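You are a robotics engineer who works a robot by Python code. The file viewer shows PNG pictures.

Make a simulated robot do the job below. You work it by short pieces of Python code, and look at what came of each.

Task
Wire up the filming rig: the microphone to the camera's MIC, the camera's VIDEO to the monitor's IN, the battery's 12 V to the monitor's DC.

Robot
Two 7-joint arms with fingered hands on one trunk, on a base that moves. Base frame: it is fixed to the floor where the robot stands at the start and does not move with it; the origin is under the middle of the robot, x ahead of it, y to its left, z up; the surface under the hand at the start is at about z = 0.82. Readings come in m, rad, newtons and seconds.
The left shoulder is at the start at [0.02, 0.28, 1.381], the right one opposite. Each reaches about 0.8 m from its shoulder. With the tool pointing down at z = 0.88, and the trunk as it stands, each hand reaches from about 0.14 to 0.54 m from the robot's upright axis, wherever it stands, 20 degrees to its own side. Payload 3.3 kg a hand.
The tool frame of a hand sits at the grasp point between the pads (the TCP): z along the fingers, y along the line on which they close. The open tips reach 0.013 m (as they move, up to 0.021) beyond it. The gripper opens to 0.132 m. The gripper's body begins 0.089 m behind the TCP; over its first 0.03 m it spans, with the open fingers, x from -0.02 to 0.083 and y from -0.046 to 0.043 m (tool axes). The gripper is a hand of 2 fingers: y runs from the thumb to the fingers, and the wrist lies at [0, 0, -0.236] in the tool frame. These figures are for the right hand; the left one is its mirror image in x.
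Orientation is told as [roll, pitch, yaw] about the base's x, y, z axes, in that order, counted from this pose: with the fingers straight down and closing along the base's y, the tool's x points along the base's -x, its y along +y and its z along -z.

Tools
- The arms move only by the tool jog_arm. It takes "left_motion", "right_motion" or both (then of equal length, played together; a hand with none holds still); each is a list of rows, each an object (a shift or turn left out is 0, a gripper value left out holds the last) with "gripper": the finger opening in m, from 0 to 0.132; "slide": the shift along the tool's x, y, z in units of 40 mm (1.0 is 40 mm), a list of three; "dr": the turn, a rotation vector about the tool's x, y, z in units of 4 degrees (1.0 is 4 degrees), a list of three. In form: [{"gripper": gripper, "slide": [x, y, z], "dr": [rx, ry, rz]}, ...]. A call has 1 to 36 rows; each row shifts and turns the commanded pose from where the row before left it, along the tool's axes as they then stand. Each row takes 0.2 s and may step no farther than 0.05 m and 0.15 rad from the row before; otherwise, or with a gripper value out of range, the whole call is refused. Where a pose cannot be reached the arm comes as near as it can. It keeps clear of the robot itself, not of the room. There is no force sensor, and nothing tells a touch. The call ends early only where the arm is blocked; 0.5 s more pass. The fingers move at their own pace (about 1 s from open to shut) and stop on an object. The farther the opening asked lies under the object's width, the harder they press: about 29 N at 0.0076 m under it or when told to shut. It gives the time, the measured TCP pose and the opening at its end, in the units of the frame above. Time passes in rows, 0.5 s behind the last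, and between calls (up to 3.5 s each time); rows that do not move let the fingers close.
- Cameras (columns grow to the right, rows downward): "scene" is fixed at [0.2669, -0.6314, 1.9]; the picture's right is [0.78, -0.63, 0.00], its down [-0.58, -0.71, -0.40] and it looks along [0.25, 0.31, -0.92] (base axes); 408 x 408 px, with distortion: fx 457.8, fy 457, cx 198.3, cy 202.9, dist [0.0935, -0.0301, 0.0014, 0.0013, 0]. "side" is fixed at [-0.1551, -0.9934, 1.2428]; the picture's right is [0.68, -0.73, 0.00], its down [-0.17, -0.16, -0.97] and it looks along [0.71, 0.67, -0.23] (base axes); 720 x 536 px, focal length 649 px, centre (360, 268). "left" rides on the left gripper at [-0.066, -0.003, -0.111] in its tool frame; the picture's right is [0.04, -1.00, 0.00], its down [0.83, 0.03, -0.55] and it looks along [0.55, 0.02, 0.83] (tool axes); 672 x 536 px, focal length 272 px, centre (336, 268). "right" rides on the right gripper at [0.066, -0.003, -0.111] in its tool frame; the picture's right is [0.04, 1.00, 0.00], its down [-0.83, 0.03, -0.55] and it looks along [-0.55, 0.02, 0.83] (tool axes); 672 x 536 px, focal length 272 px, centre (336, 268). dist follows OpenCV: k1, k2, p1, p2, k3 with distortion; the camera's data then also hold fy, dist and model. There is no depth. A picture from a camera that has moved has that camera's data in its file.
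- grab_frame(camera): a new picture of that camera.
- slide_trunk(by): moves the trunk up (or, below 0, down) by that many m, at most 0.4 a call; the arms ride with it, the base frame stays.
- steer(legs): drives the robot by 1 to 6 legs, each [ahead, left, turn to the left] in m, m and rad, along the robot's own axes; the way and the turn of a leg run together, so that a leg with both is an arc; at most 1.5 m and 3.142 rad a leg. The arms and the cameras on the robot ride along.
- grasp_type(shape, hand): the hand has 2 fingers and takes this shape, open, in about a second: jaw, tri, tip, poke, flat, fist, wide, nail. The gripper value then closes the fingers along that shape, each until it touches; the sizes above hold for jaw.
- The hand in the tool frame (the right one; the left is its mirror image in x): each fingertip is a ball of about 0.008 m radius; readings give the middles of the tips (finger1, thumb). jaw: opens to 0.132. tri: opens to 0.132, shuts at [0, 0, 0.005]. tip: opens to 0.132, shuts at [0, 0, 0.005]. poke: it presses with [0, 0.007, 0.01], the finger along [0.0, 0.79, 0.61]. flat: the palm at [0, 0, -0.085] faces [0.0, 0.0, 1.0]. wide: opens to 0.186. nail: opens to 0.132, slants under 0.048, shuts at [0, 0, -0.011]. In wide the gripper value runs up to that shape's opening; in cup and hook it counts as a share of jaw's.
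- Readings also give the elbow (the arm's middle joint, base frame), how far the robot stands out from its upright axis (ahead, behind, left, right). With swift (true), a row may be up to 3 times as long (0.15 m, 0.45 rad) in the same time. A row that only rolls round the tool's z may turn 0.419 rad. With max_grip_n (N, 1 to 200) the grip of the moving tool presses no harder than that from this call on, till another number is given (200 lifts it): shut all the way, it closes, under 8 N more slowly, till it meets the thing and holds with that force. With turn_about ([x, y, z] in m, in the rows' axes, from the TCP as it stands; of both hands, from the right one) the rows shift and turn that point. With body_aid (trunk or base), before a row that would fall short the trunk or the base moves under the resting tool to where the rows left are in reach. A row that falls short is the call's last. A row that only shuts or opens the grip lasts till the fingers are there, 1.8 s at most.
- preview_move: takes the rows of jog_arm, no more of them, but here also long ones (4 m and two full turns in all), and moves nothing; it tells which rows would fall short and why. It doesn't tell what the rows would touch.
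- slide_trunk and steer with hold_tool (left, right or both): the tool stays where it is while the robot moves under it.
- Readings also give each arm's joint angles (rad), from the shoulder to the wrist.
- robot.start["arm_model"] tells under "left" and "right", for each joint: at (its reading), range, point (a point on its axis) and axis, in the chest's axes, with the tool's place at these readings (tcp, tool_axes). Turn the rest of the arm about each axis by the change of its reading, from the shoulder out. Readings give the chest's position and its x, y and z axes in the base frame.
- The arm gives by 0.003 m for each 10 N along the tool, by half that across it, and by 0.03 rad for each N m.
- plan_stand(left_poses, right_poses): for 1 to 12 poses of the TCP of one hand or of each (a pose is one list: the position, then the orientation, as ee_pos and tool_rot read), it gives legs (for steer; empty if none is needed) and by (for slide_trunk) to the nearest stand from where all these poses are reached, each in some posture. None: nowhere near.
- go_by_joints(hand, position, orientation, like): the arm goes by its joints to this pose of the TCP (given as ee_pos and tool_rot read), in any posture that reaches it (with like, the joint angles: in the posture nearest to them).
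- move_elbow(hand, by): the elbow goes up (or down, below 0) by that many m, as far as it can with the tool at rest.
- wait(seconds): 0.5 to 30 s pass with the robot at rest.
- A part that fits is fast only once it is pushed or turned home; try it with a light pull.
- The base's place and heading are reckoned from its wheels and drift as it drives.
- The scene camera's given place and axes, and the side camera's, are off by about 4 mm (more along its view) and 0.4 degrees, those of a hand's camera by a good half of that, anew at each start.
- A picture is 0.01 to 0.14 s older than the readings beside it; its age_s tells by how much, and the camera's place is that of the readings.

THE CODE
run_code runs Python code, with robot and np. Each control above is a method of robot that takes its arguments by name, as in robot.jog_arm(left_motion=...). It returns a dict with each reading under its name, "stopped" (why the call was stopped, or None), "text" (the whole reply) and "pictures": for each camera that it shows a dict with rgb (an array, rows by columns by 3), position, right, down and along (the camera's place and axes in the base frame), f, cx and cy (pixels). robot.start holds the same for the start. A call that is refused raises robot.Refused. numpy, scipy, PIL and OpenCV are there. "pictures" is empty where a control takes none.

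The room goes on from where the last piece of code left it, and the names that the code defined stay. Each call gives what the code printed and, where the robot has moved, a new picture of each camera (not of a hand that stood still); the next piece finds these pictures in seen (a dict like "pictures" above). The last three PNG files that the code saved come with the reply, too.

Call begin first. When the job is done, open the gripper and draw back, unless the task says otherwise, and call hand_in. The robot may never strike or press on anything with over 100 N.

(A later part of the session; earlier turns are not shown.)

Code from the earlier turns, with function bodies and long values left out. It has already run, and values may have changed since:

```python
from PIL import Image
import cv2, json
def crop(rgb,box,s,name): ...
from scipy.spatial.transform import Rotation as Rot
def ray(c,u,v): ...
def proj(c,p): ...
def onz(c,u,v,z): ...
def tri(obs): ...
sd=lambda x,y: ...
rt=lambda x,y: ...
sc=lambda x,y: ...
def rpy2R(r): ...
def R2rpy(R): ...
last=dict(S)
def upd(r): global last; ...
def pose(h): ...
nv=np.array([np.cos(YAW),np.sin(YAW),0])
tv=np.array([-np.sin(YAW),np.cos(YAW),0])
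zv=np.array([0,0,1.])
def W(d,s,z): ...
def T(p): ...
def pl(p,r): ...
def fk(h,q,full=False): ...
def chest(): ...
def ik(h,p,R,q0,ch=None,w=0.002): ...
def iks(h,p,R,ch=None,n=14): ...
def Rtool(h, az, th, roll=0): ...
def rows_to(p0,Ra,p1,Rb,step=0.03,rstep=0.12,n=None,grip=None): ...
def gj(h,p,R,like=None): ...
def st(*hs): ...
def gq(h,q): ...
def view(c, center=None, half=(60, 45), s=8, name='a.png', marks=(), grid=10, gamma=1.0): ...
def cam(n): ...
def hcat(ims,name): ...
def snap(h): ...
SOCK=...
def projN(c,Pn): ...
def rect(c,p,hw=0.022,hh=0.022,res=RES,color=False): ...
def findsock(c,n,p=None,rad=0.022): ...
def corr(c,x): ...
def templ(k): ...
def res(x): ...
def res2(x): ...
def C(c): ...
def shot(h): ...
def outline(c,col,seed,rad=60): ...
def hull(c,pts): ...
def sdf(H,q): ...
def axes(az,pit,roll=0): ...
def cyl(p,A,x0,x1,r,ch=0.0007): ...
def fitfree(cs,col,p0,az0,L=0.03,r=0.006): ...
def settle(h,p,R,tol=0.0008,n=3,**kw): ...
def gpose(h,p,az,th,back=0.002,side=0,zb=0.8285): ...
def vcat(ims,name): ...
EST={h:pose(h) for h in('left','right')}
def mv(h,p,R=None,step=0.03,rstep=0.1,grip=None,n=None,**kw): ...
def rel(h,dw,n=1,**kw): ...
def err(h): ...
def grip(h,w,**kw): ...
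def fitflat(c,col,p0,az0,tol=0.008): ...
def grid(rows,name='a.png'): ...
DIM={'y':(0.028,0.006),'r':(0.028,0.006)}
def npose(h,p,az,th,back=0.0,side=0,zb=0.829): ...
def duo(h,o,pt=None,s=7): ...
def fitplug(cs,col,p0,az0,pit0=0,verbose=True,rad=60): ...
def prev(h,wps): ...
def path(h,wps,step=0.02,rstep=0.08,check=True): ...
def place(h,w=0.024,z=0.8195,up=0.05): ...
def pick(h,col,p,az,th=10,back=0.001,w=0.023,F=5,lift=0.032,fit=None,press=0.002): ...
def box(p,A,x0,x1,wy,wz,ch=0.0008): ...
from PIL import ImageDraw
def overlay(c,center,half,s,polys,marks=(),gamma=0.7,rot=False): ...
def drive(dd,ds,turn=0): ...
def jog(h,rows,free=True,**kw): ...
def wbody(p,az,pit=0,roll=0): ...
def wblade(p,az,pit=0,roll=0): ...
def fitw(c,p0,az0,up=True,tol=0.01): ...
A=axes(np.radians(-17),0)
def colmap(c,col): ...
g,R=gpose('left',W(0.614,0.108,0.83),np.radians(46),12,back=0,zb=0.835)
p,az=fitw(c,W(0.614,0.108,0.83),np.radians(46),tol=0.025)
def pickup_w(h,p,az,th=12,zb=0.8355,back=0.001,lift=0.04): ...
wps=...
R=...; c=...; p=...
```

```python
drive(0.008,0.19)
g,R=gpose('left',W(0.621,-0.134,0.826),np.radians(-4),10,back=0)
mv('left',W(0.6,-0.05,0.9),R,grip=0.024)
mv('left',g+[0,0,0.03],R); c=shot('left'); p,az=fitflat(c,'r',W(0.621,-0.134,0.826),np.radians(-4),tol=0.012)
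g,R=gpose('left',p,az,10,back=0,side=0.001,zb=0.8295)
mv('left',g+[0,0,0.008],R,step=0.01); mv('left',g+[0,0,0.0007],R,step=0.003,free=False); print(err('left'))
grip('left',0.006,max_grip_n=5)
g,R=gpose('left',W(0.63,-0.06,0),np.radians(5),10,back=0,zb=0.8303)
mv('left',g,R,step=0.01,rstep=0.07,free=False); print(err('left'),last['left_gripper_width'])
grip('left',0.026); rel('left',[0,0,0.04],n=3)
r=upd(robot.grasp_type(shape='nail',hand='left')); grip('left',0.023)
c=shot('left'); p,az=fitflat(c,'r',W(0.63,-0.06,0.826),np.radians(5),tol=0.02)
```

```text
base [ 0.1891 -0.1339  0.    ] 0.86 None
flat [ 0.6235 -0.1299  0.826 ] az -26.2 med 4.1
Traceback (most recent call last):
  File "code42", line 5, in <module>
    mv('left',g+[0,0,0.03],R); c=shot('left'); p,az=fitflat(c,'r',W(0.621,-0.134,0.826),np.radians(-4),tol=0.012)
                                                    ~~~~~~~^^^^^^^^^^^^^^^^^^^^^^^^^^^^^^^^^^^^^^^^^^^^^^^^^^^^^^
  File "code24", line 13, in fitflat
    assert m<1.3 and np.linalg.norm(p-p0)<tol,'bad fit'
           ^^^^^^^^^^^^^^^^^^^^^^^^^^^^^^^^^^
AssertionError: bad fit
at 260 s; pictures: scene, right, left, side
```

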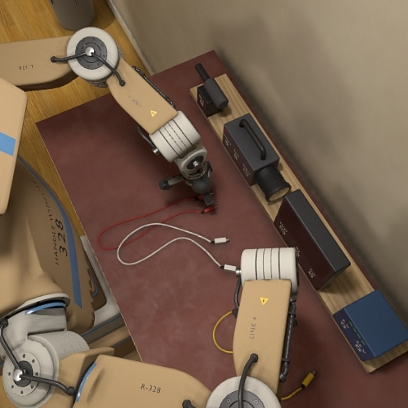

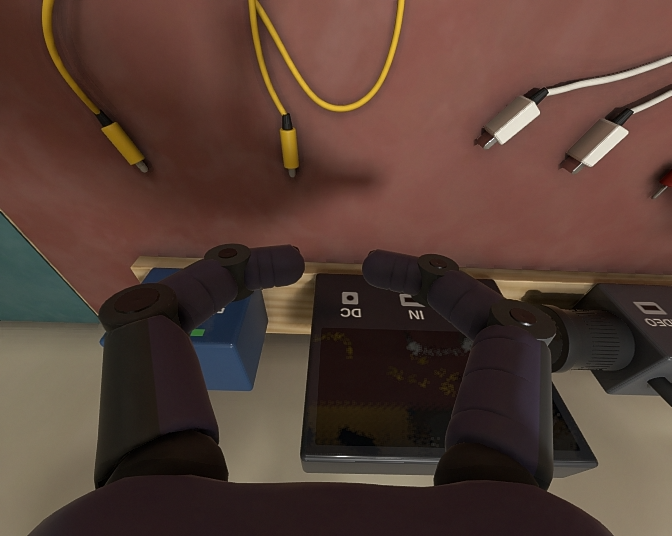

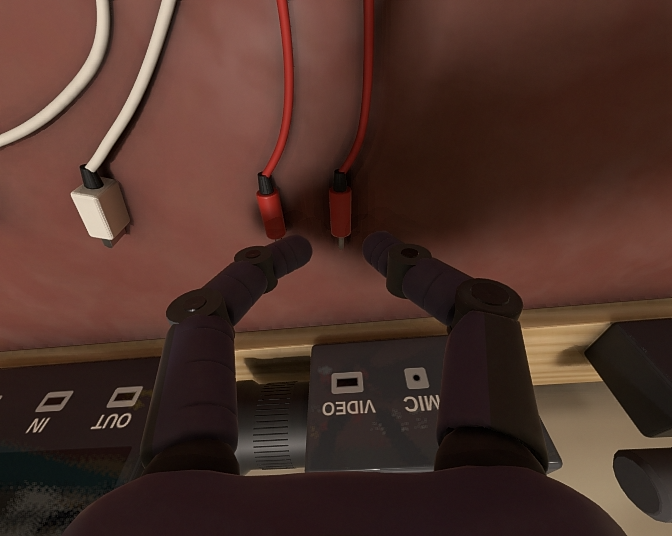

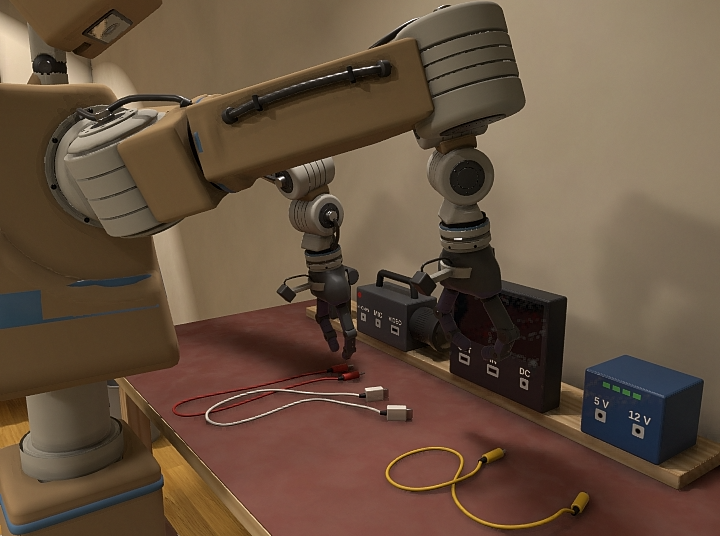

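```python
a=cv2.GaussianBlur(np.asarray(c['rgb']).astype(np.float32),(0,0),0.6)
for v in (195,215,230): print(v,[tuple(int(k) for k in a[v,u]) for u in range(324,362,4)])
m=(a[...,0]-a[...,1])/(a.sum(2)+12)
print(np.round(m[190:240:8,324:362:2],2))
```

```text
195 [(24, 8, 4), (29, 5, 2), (64, 12, 7), (65, 15, 8), (66, 15, 9), (66, 15, 8), (64, 13, 7), (27, 5, 2), (23, 6, 3), (27, 9, 4)]
215 [(23, 7, 3), (23, 5, 2), (62, 15, 8), (67, 16, 9), (67, 17, 10), (67, 16, 9), (64, 15, 8), (24, 5, 1), (22, 6, 4), (26, 7, 4)]
230 [(28, 10, 6), (30, 11, 6), (62, 18, 11), (67, 15, 8), (67, 18, 11), (67, 17, 10), (61, 16, 8), (27, 8, 3), (27, 9, 4), (31, 11, 6)]
[[0.3  0.32 0.42 0.55 0.56 0.43 0.25 0.19 0.14 0.2  0.35 0.41 0.66 0.47 0.45 0.36 0.35 0.33 0.34]
 [0.34 0.37 0.47 0.45 0.53 0.55 0.54 0.52 0.49 0.49 0.5  0.5  0.49 0.37 0.46 0.39 0.39 0.33 0.36]
 [0.34 0.36 0.46 0.41 0.54 0.54 0.51 0.48 0.48 0.47 0.47 0.48 0.48 0.33 0.44 0.37 0.36 0.32 0.34]
 [0.35 0.37 0.42 0.32 0.47 0.51 0.48 0.47 0.45 0.46 0.48 0.49 0.49 0.34 0.46 0.35 0.36 0.32 0.37]
 [0.34 0.35 0.39 0.34 0.45 0.49 0.47 0.46 0.46 0.46 0.48 0.49 0.51 0.31 0.47 0.35 0.35 0.32 0.34]
 [0.31 0.31 0.31 0.4  0.42 0.49 0.5  0.48 0.45 0.45 0.46 0.47 0.46 0.27 0.37 0.31 0.34 0.31 0.31]
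 [0.23 0.25 0.27 0.25 0.27 0.31 0.3  0.19 0.11 0.12 0.26 0.36 0.34 0.29 0.3  0.28 0.31 0.29 0.29]]
at 260 s; pictures: none, as the robot has not moved
```

```python
def colmap(c,col):
    a=cv2.GaussianBlur(np.asarray(c['rgb']).astype(np.float32),(0,0),0.6); r,g,b=a[...,0],a[...,1],a[...,2]; s=r+g+b+12
    if col=='y': return (g-b)/s-0.16
    if col=='r': return (r-2.2*g-14)/(s+20)
    if col=='w': return np.minimum((g/(r+2)-0.71),(g-34)/100)
p,az=fitflat(c,'r',W(0.621,-0.134,0.826),np.radians(-4),tol=0.012)
g,R=gpose('left',p,az,10,back=0,side=0.001,zb=0.8295)
mv('left',g+[0,0,0.008],R,step=0.01); mv('left',g+[0,0,0.0007],R,step=0.003,free=False); print(err('left'))
grip('left',0.006,max_grip_n=5)
g,R=gpose('left',W(0.63,-0.06,0),np.radians(5),10,back=0,zb=0.8303)
mv('left',g,R,step=0.01,rstep=0.07,free=False); print(err('left'),last['left_gripper_width'])
grip('left',0.026); rel('left',[0,0,0.04],n=3)
r=upd(robot.grasp_type(shape='nail',hand='left')); grip('left',0.023)
c=shot('left'); p,az=fitflat(c,'r',W(0.63,-0.06,0.826),np.radians(5),tol=0.02)
```

```text
flat [ 0.622  -0.1338  0.826 ] az -4.6 med 0.59
[ 0.0014  0.0005 -0.0002]
width 0.0131 [-0.0007  0.0133  0.0033 -0.0006 -0.0141  0.0035]
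[0.0022 0.0011 0.0008] 0.0075
width 0.026 [ 0.0001  0.0212  0.0046 -0.0002 -0.0218  0.0042]
width 0.0233 [-0.0004  0.0197 -0.0109 -0.0004 -0.0203 -0.0109]
flat [ 0.6286 -0.0599  0.826 ] az 8.5 med 0.64
at 272 s; pictures: scene, left, side
```

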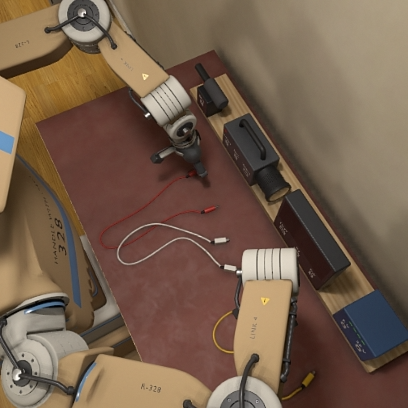

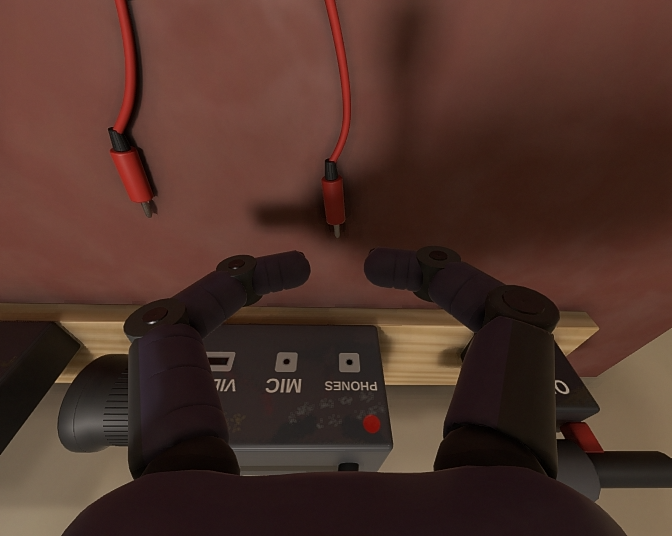

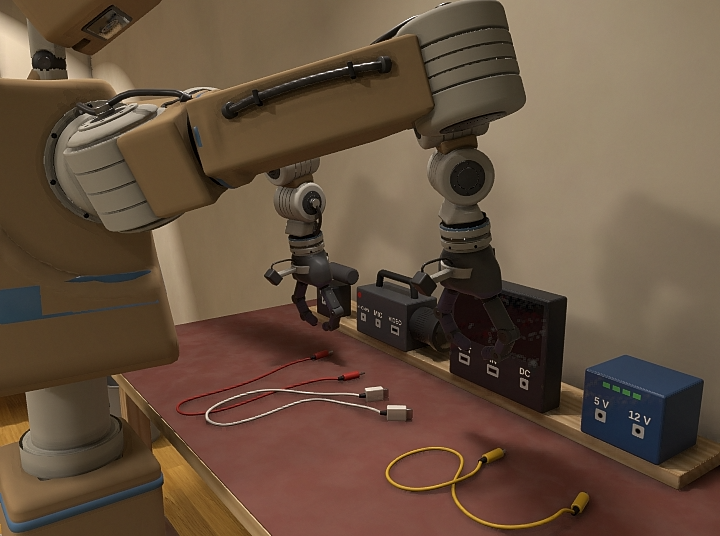

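```python
pick('left','r',p,az,back=0.0015)
def hold_pose(h,ball,az=0,th=10,roll=0):
    R=Rtool(h,az,th,roll); return ball+0.0113*R[:,2],R
s0=SOCK['micout']
if last['left_gripper_width']>0.004:
    path('left',[hold_pose('left',W(0.62,0.02,0.88)),hold_pose('left',s0-0.052*nv+[0,0,0.004])])
r=upd(robot.grasp_type(shape='jaw',hand='right')); grip('right',0.045,max_grip_n=5)
wps=[(W(0.60,-0.30,0.95),Rtool('right',40,25)),(W(0.64,-0.12,0.92),Rtool('right',70,45)),(W(0.66,-0.03,0.88),Rtool('right',72,55))]
prev('right',wps)
```

```text
flat [ 0.6291 -0.061   0.826 ] az 6.3 med 0.68
err [ 0.0011 -0.0008  0.0008]
width 0.0093 [-0.0004  0.012  -0.0108  0.0001 -0.0133 -0.0106]
lifted 0.0082
[0.6206 0.0196 0.8672] 0.0082
[0.6836 0.0951 0.8691] 0.0082
width 0.0449 [ 0.      0.0297  0.0046 -0.0007 -0.0307  0.0043]
every row is in reach
right fingertips at the last pose, as now bent (base frame): [[0.616, -0.147, 0.876], [0.669, -0.178, 0.877]]
at 284 s; pictures: scene, right, left, side, a.png
```

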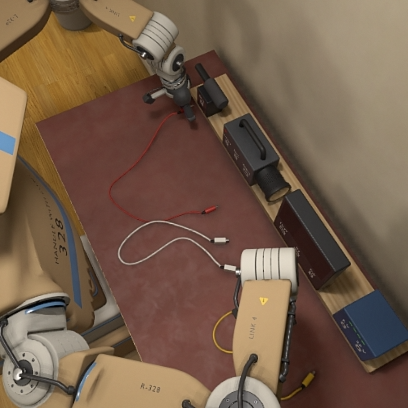

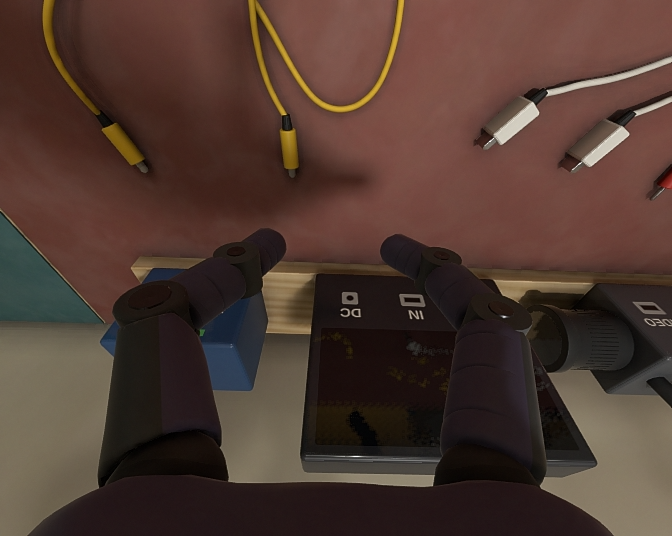

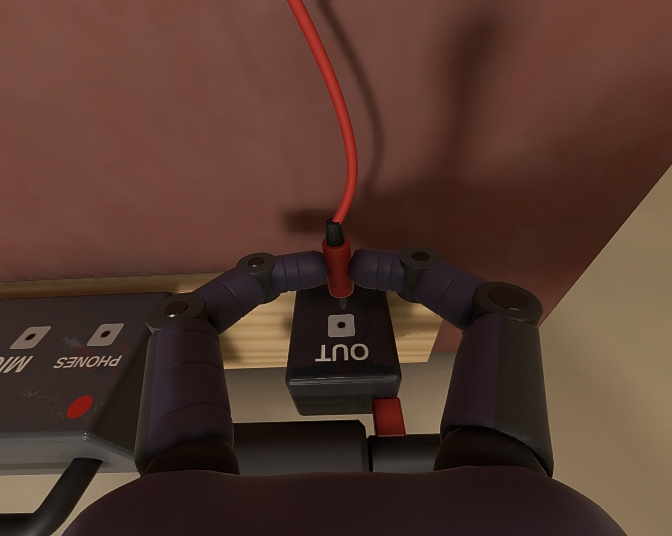

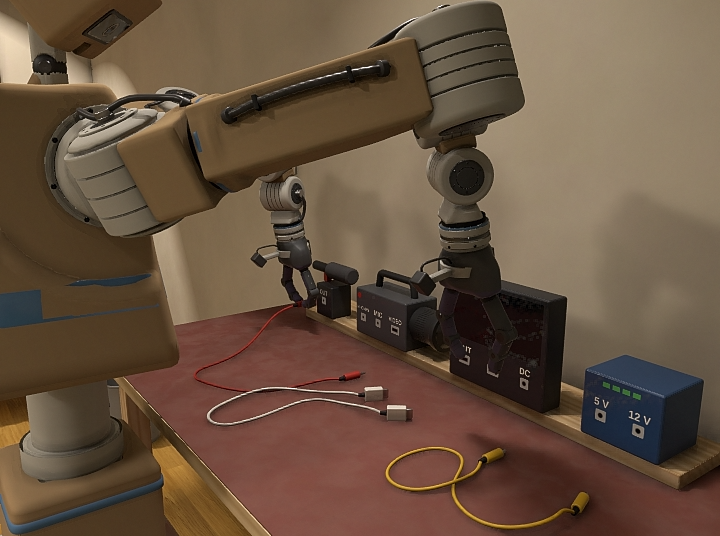

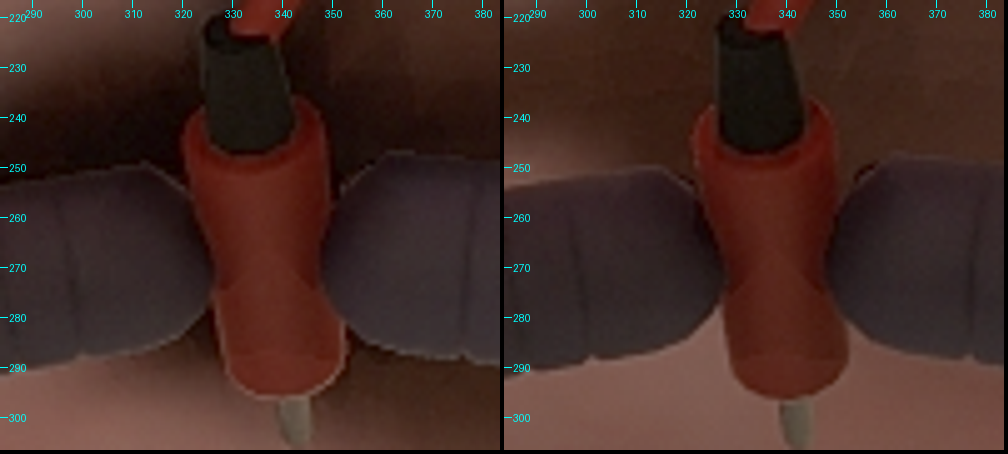

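```python
path('right',wps,step=0.03,rstep=0.1,check=False); st()
PIN={'r':(0.014,0.00175),'y':(0.010,0.00275)}
def look(h,o,col,n,x0,name='a.png',s=(7,12)):
    a=shot(h); b=shot(o)
    fs=[findsock(k,n) for k in (a,b)]
    print('sock scores',[None if f is None else round(float(f[1]),2) for f in fs],[None if f is None else T(f[2]) for f in fs])
    x=fitplug([a,b],col,x0[:3],x0[3],x0[4]); L,r=DIM[col]; A=axes(x[3],x[4])
    pol=[cyl(x[:3],A,-L/2,L/2,r),cyl(x[:3],A,L/2,L/2+PIN[col][0],PIN[col][1])]
    mid=(x[:3]+SOCK[n])/2+0.005*nv
    grid([[overlay(a,mid,(35,55),s[0],pol,rot=True),overlay(b,mid,(45,30),s[1],pol,gamma=0.6,rot=True)]],name)
    return a,b,x
p,R=pose('left'); x0=np.r_[p-0.0113*R[:,2]+[0,0,-0.004],0,0]
a,b,x=look('left','right','r','micout',x0)
```

```text
[ 0.6011 -0.299   0.9503] 0.0449
[ 0.6417 -0.1193  0.9189] 0.0449
[ 0.6584 -0.0318  0.8795] 0.0449
left T [0.6842 0.096  0.8679] rpy [-0.003  0.176  2.936] w 0.0082 q [ 1.81   0.34  -2.128  1.417 -1.033  0.112  1.084] el [0.4851 0.2252 1.2486]
right T [ 0.6584 -0.0318  0.8795] rpy [ 0.003 -0.959  1.051] w 0.0449 q [ 1.395  0.192 -1.887  1.405 -0.229 -0.058 -0.129] el [ 0.5023 -0.4399  1.1379]
sock scores [0.96, 0.89] [array([0.7331, 0.0959, 0.8751]), array([0.7331, 0.0955, 0.8747])]
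plug [0.6872 0.0969 0.8747] az,pit [2.9 0.4] med 1.5
at 290 s; pictures: scene, right, side, a.png
```

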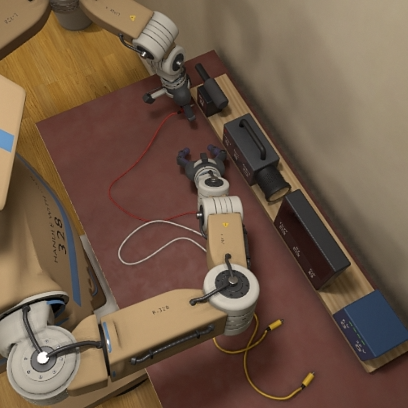

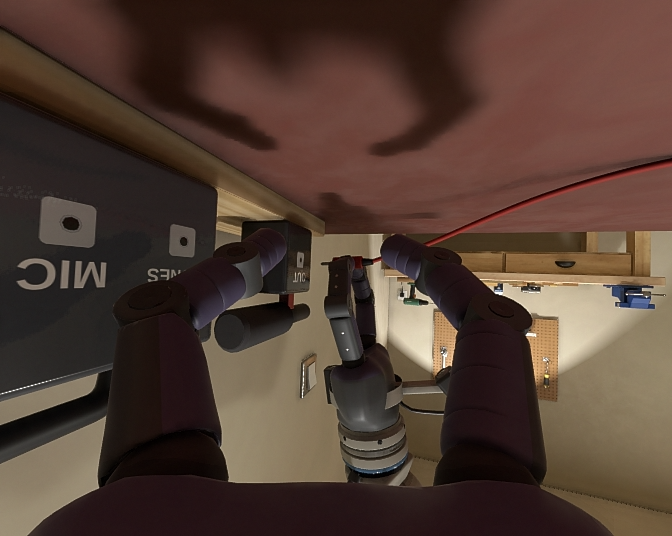

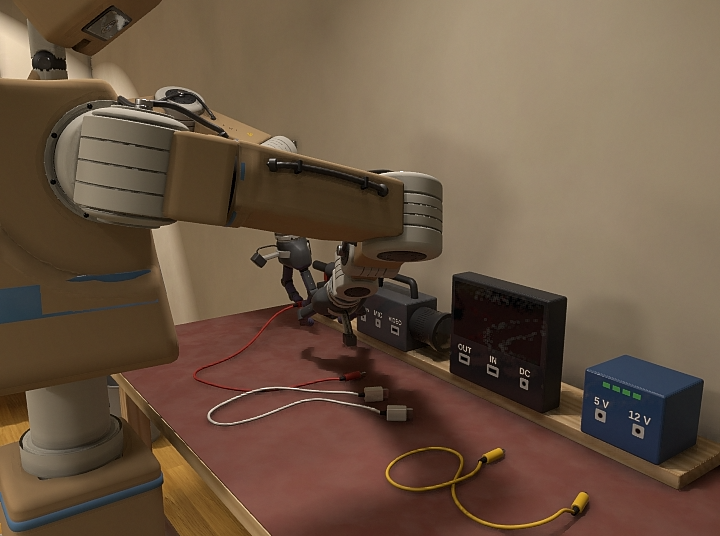

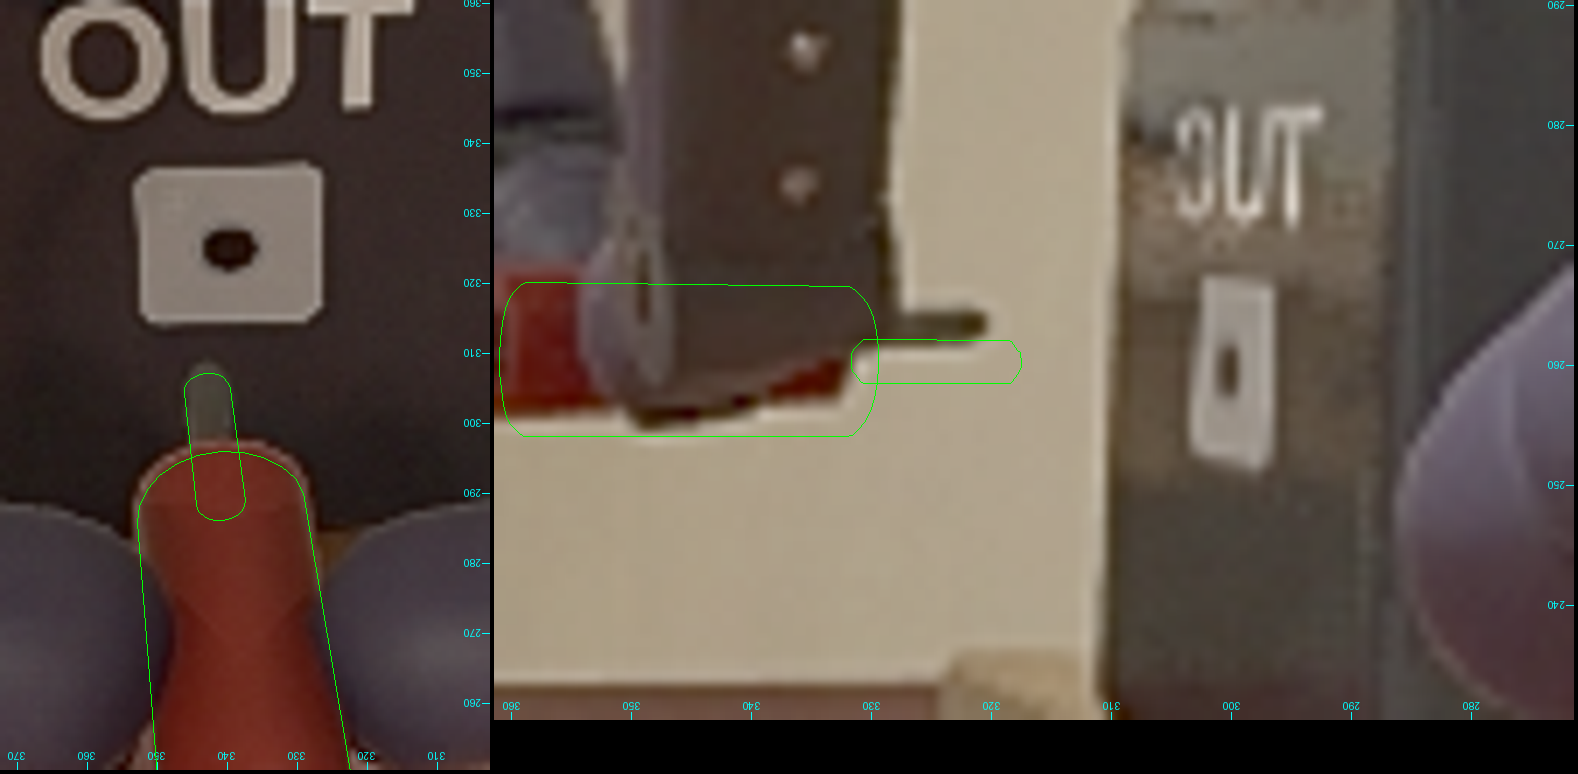

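```python
def upview(c,center,half,s,polys=(),marks=(),gamma=0.7,tick=10):
    if len(center)==3: center=proj(c,center)
    u1=int(round(center[0]))+half[0]; v1=int(round(center[1]))+half[1]
    a=(255*(np.asarray(c['rgb'])/255.)**gamma).astype(np.uint8)
    im=Image.fromarray(a).crop((u1-2*half[0],v1-2*half[1],u1,v1)).rotate(180)
    im=im.resize((im.width*s,im.height*s),Image.BICUBIC); d=ImageDraw.Draw(im)
    X=lambda u:(u1-0.5-u)*s; Y=lambda v:(v1-0.5-v)*s
    for u in range(((u1-2*half[0])//tick+1)*tick,u1,tick): d.line([X(u),0,X(u),7],fill=(0,255,255)); d.text((X(u)-8,8),str(u),fill=(0,255,255))
    for v in range(((v1-2*half[1])//tick+1)*tick,v1,tick): d.line([0,Y(v),7,Y(v)],fill=(0,255,255)); d.text((9,Y(v)-5),str(v),fill=(0,255,255))
    for pts in polys:
        H=hull(c,pts); H=np.r_[H,H[:1]]; d.line([(X(h[0]),Y(h[1])) for h in H],fill=(0,255,0))
    for m in marks:
        if len(m)==3: m=proj(c,m)
        x,y=X(m[0]),Y(m[1]); d.line([x-4,y,x+4,y],fill=(255,0,255)); d.line([x,y-4,x,y+4],fill=(255,0,255))
    im.info['uv']=(u1,v1,s); return im
PANELS=[]
def panels(ims,name='a.png'):
    global PANELS
    PANELS=[]; x=0
    for i in ims: PANELS.append((x,)+i.info['uv']); x+=i.width+4
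    grid([ims],name)
def px(k,x,y):
    x0,u1,v1,s=PANELS[k]; return u1-0.5-(x-x0)/s, v1-0.5-y/s
def socktri(cs,n):
    fs=[findsock(k,n) for k in cs]; print('scores',[round(float(f[1]),2) for f in fs])
    p,r=tri([(k,*f[0]) for k,f in zip(cs,fs)]); print('socket',T(p),r); return p
so=socktri([a,b],'micout')
tip,r=tri([(a,342.9,307.3),(b,320.3,263.5)]); print('tip',T(tip),r,'delta',T(so-tip))
def move_tip(h,tip,target,daz=0,dpit=0,droll=0,**kw):
    # tip: present world place of the pin tip; turn about it and shift it to target
    p,R=EST[h]; dR=Rot.from_rotvec(np.radians(daz)*zv-np.radians(dpit)*tv+np.radians(droll)*nv).as_matrix()
    pm,Rm=pose(h); arm=pm-tip
    return mv(h,p+(target-tip)+(dR@arm-arm),dR@R,**kw)
move_tip('left',tip,so-0.004*nv,daz=-2.5,dpit=-3,step=0.005,free=False)
def look(h,o,pt,s=(8,14),half=((32,45),(36,26)),polys=(),marks=()):
    a=shot(h); b=shot(o); print('w',last[h+'_gripper_width'],'err',err(h))
    panels([upview(a,pt-0.004*nv,half[0],s[0],polys,marks),upview(b,pt-0.006*nv,half[1],s[1],polys,marks,gamma=0.6)]); return a,b
a,b=look('left','right',so-0.008*nv)
```

```text
scores [0.96, 0.89]
socket [0.7334 0.0959 0.8748] [array([ 0. , -0.2]), array([-0.1,  0.1])]
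tip [0.7127 0.0982 0.878 ] [array([ 0. , -0.1]), array([-0.1,  0. ])] delta [ 0.0207 -0.0023 -0.0033]
w 0.0082 err [ 0.0015 -0.0001  0.0009]
at 291 s; pictures: scene, left, side, a.png
```

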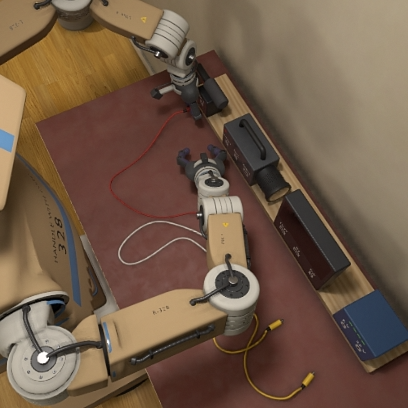

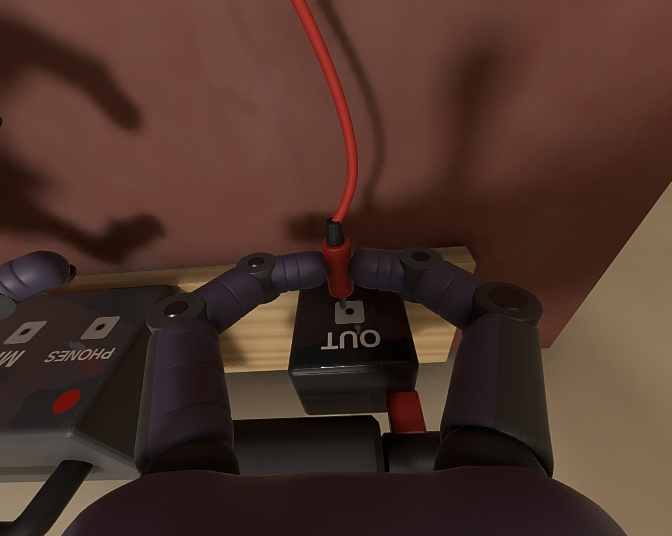

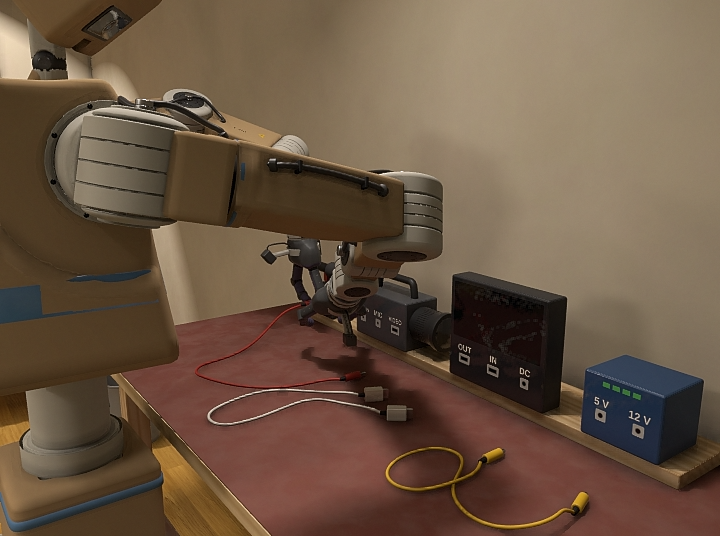

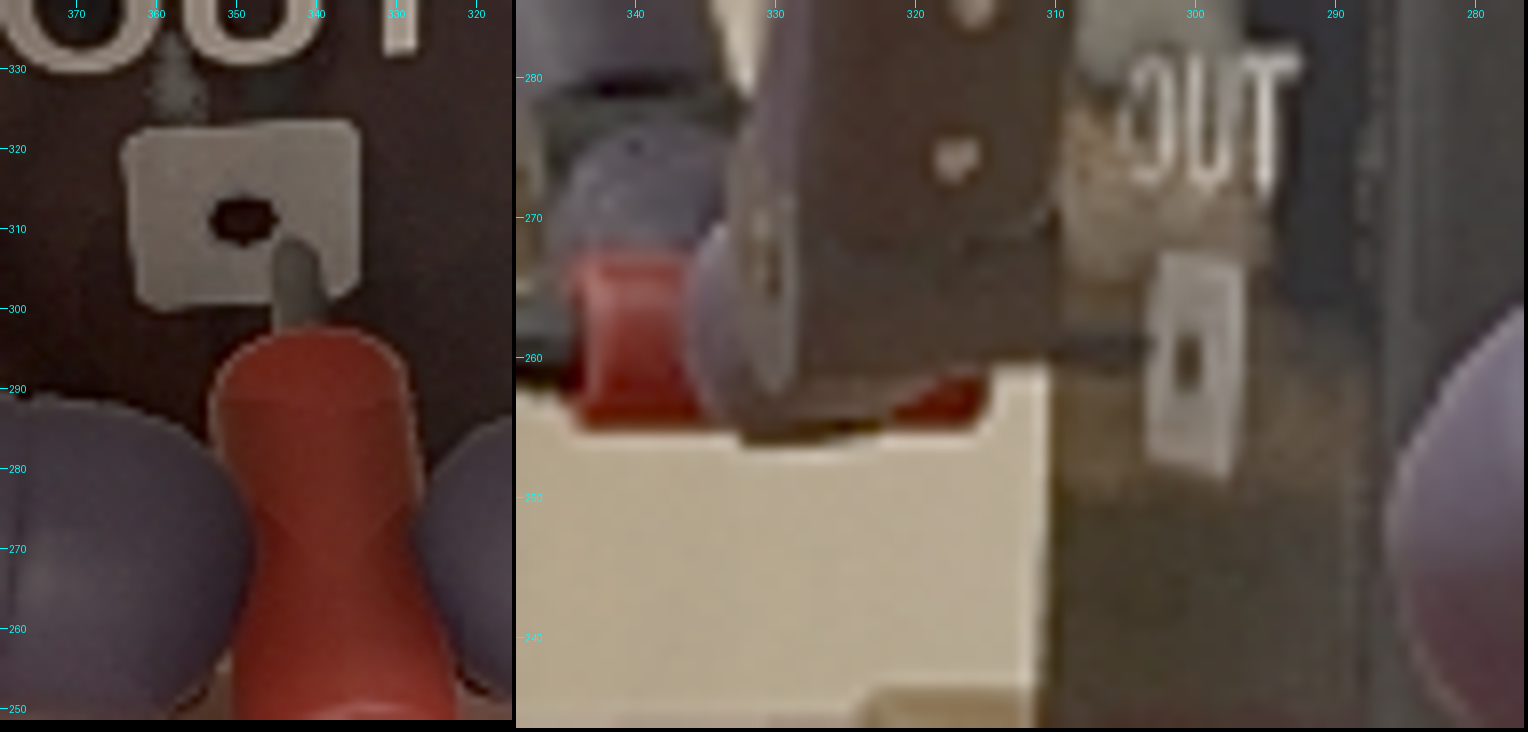

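```python
def delta(ta,tb,ha,hb):
    tip,r=tri([(a,*ta),(b,*tb)]); so,r2=tri([(a,*ha),(b,*hb)]); print('tip',T(tip),r,'hole',T(so),r2,'delta',T(so-tip)); return so-tip,so
dl,so=delta((342.7,307.4),px(1,1160,345),px(0,243,221),px(1,1188,363))
rel('left',dl-0.003*nv,n=2,free=False)
a,b=look('left','right',so-0.008*nv)
```

```text
tip [0.7295 0.0927 0.8761] [array([ 0. , -0.2]), array([-0.1,  0.1])] hole [0.7334 0.096  0.8749] [array([ 0.1, -0.9]), array([-0.3,  0.4])] delta [ 0.0039  0.0032 -0.0011]
w 0.0082 err [-0.0008 -0.0002 -0.001 ]
at 292 s; pictures: scene, left, side, a.png
```

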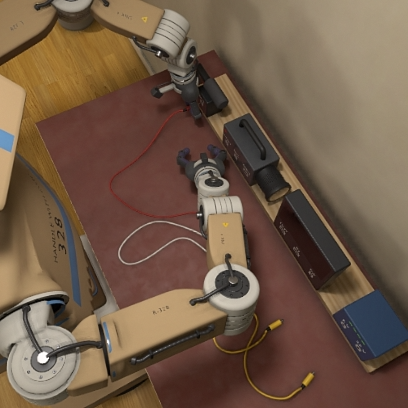

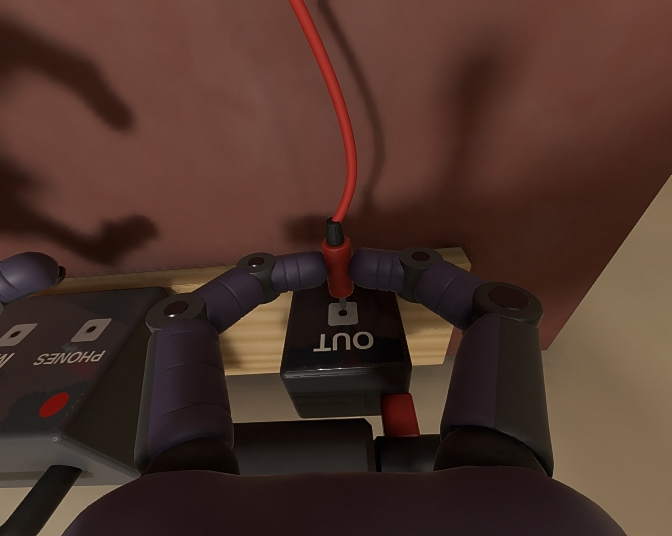

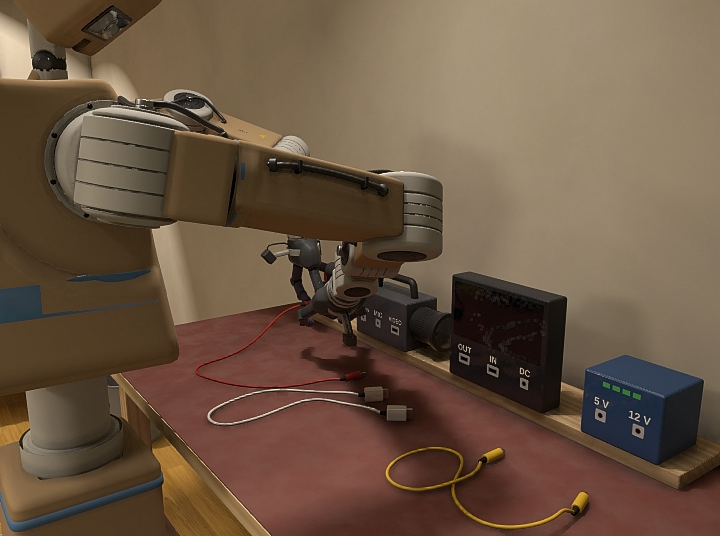

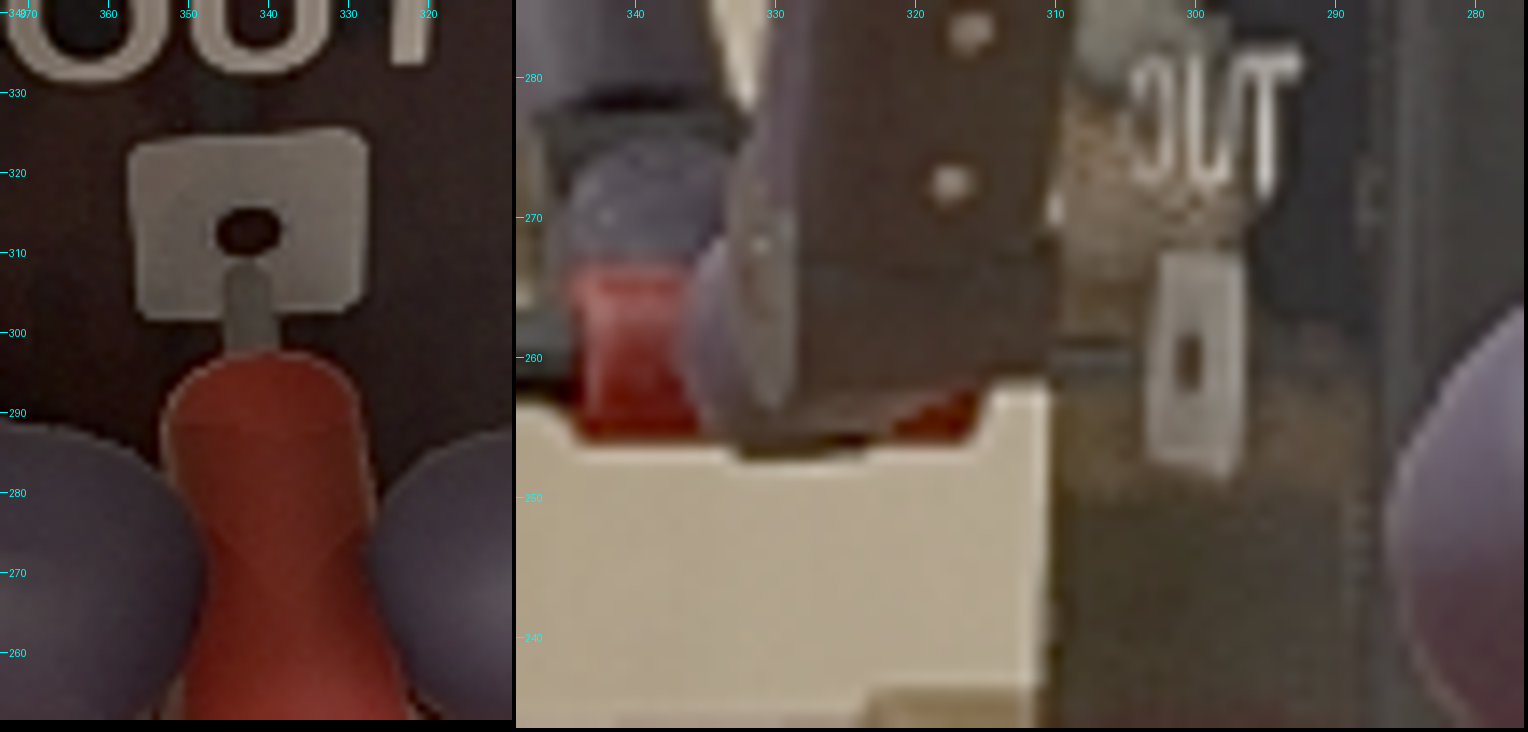

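```python
rel('left',0.003*nv+[0,0,-0.0003],n=2,free=False); rel('left',0.006*nv,n=4,free=False)
a,b=look('left','right',so-0.008*nv)
```

```text
w 0.0082 err [ 0.0003 -0.0003 -0.0002]
at 294 s; pictures: scene, left, side, a.png
```

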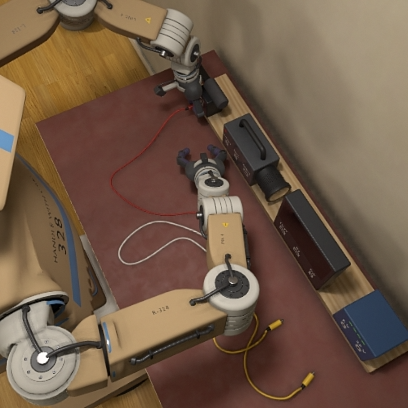

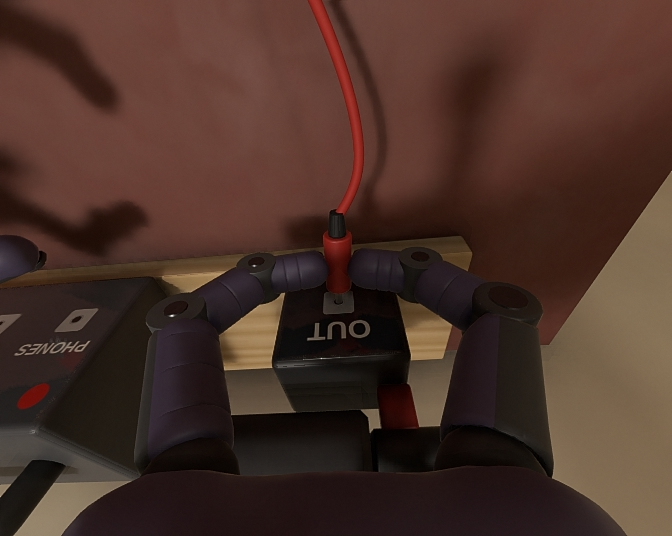

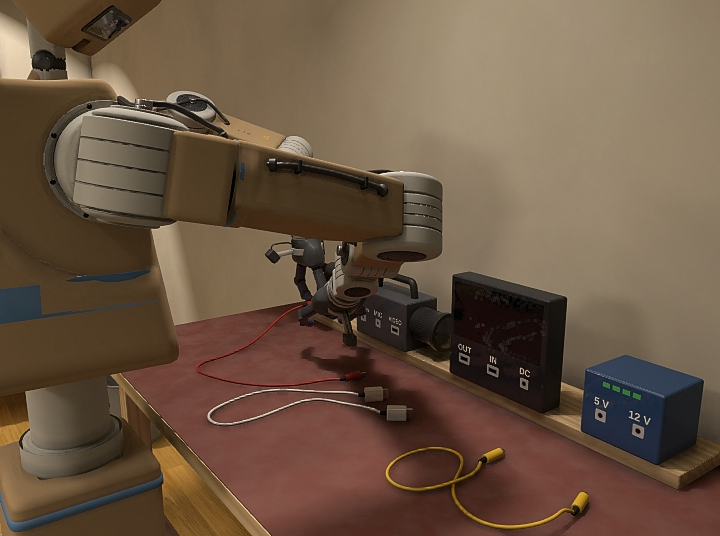

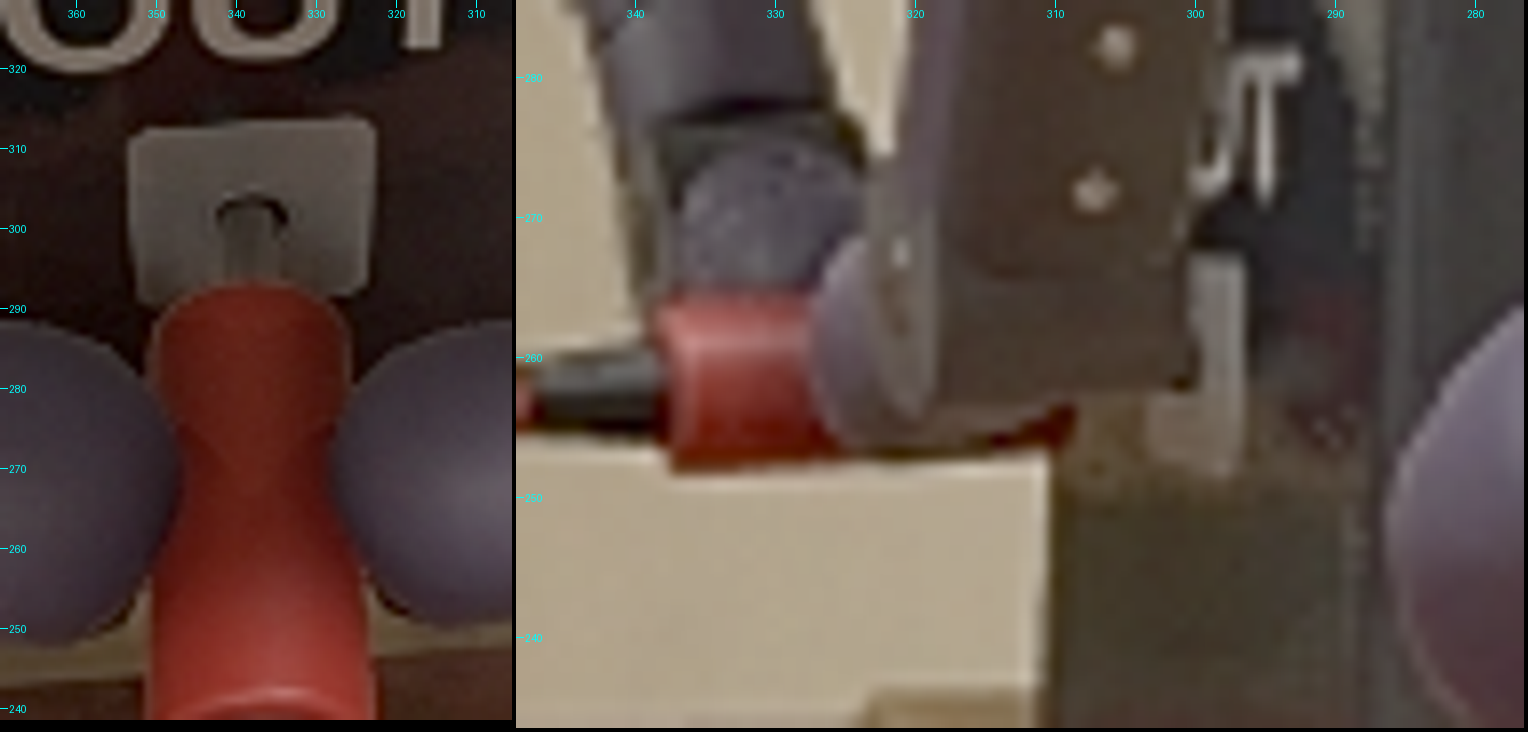

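```python
rel('left',[0,0,0.0008],free=False)
grip('left',0.0,max_grip_n=15)
rel('left',0.005*nv,n=3,free=False)
a,b=look('left','right',so-0.012*nv)
```

```text
width 0.006 [ 0.0006  0.0099 -0.0109  0.0005 -0.0115 -0.0124]
w 0.0055 err [-0.0004 -0.      0.0001]
at 297 s; pictures: scene, left, side, a.png
```

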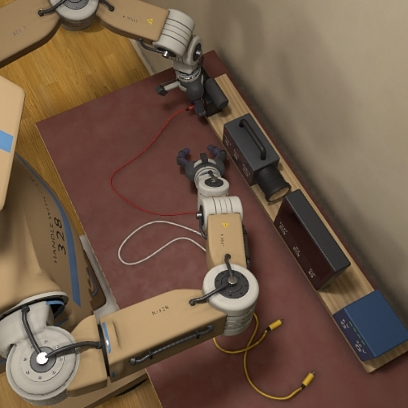

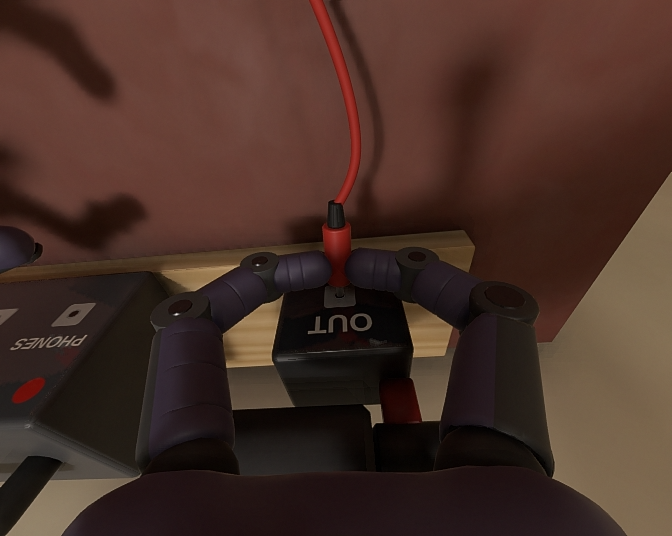

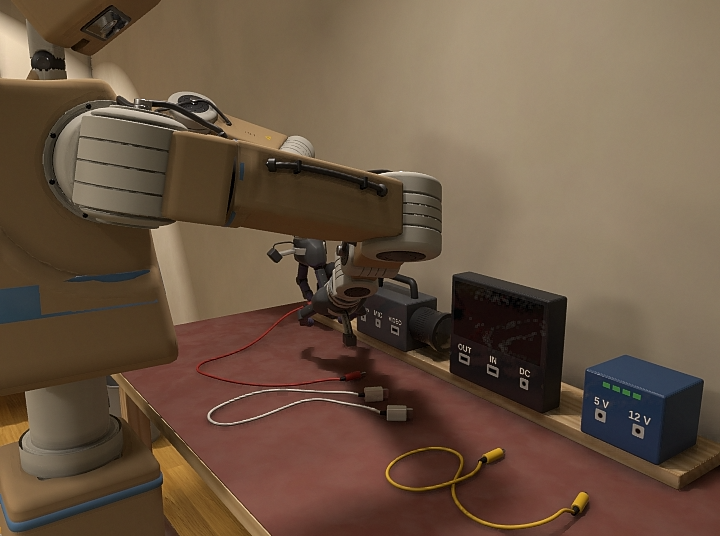

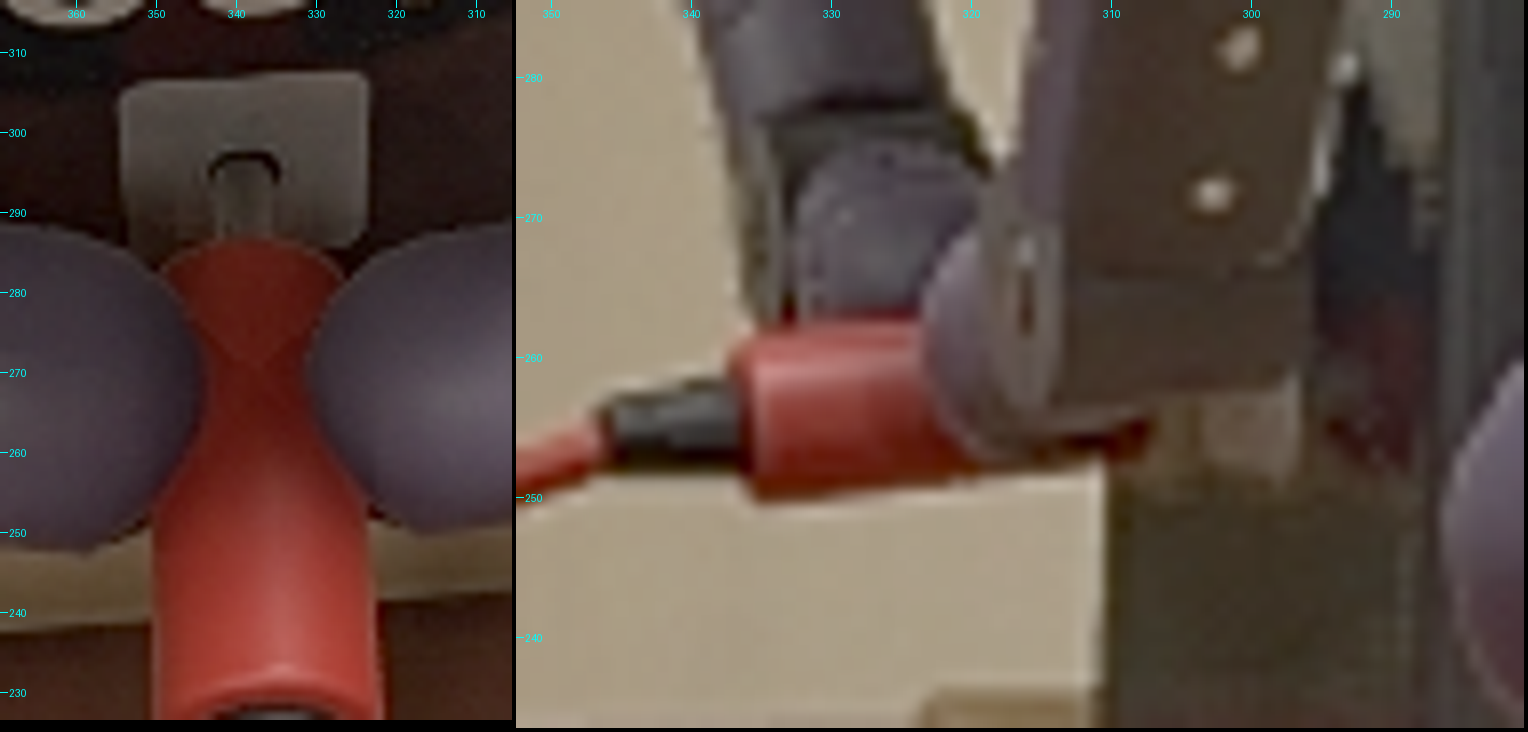

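```python
rel('left',[0,0,0.002],n=2,free=False)
a,b=look('left','right',so-0.012*nv); r1=Image.open('a.png').copy()
grip('left',0.0,max_grip_n=2)
rel('left',-0.002*nv,n=2,free=False)
a,b=look('left','right',so-0.012*nv); r2=Image.open('a.png').copy()
grid([[r1.resize((r1.width*2//3,r1.height*2//3))],[r2.resize((r1.width*2//3,r1.height*2//3))]])
```

```text
w 0.0048 err [-0.0003 -0.0016 -0.0016]
width 0.0059 [ 0.0006  0.0099 -0.0109 -0.0002 -0.0125 -0.0106]
w 0.0064 err [ 0.0023 -0.0006  0.0004]
at 299 s; pictures: scene, side, a.png
```

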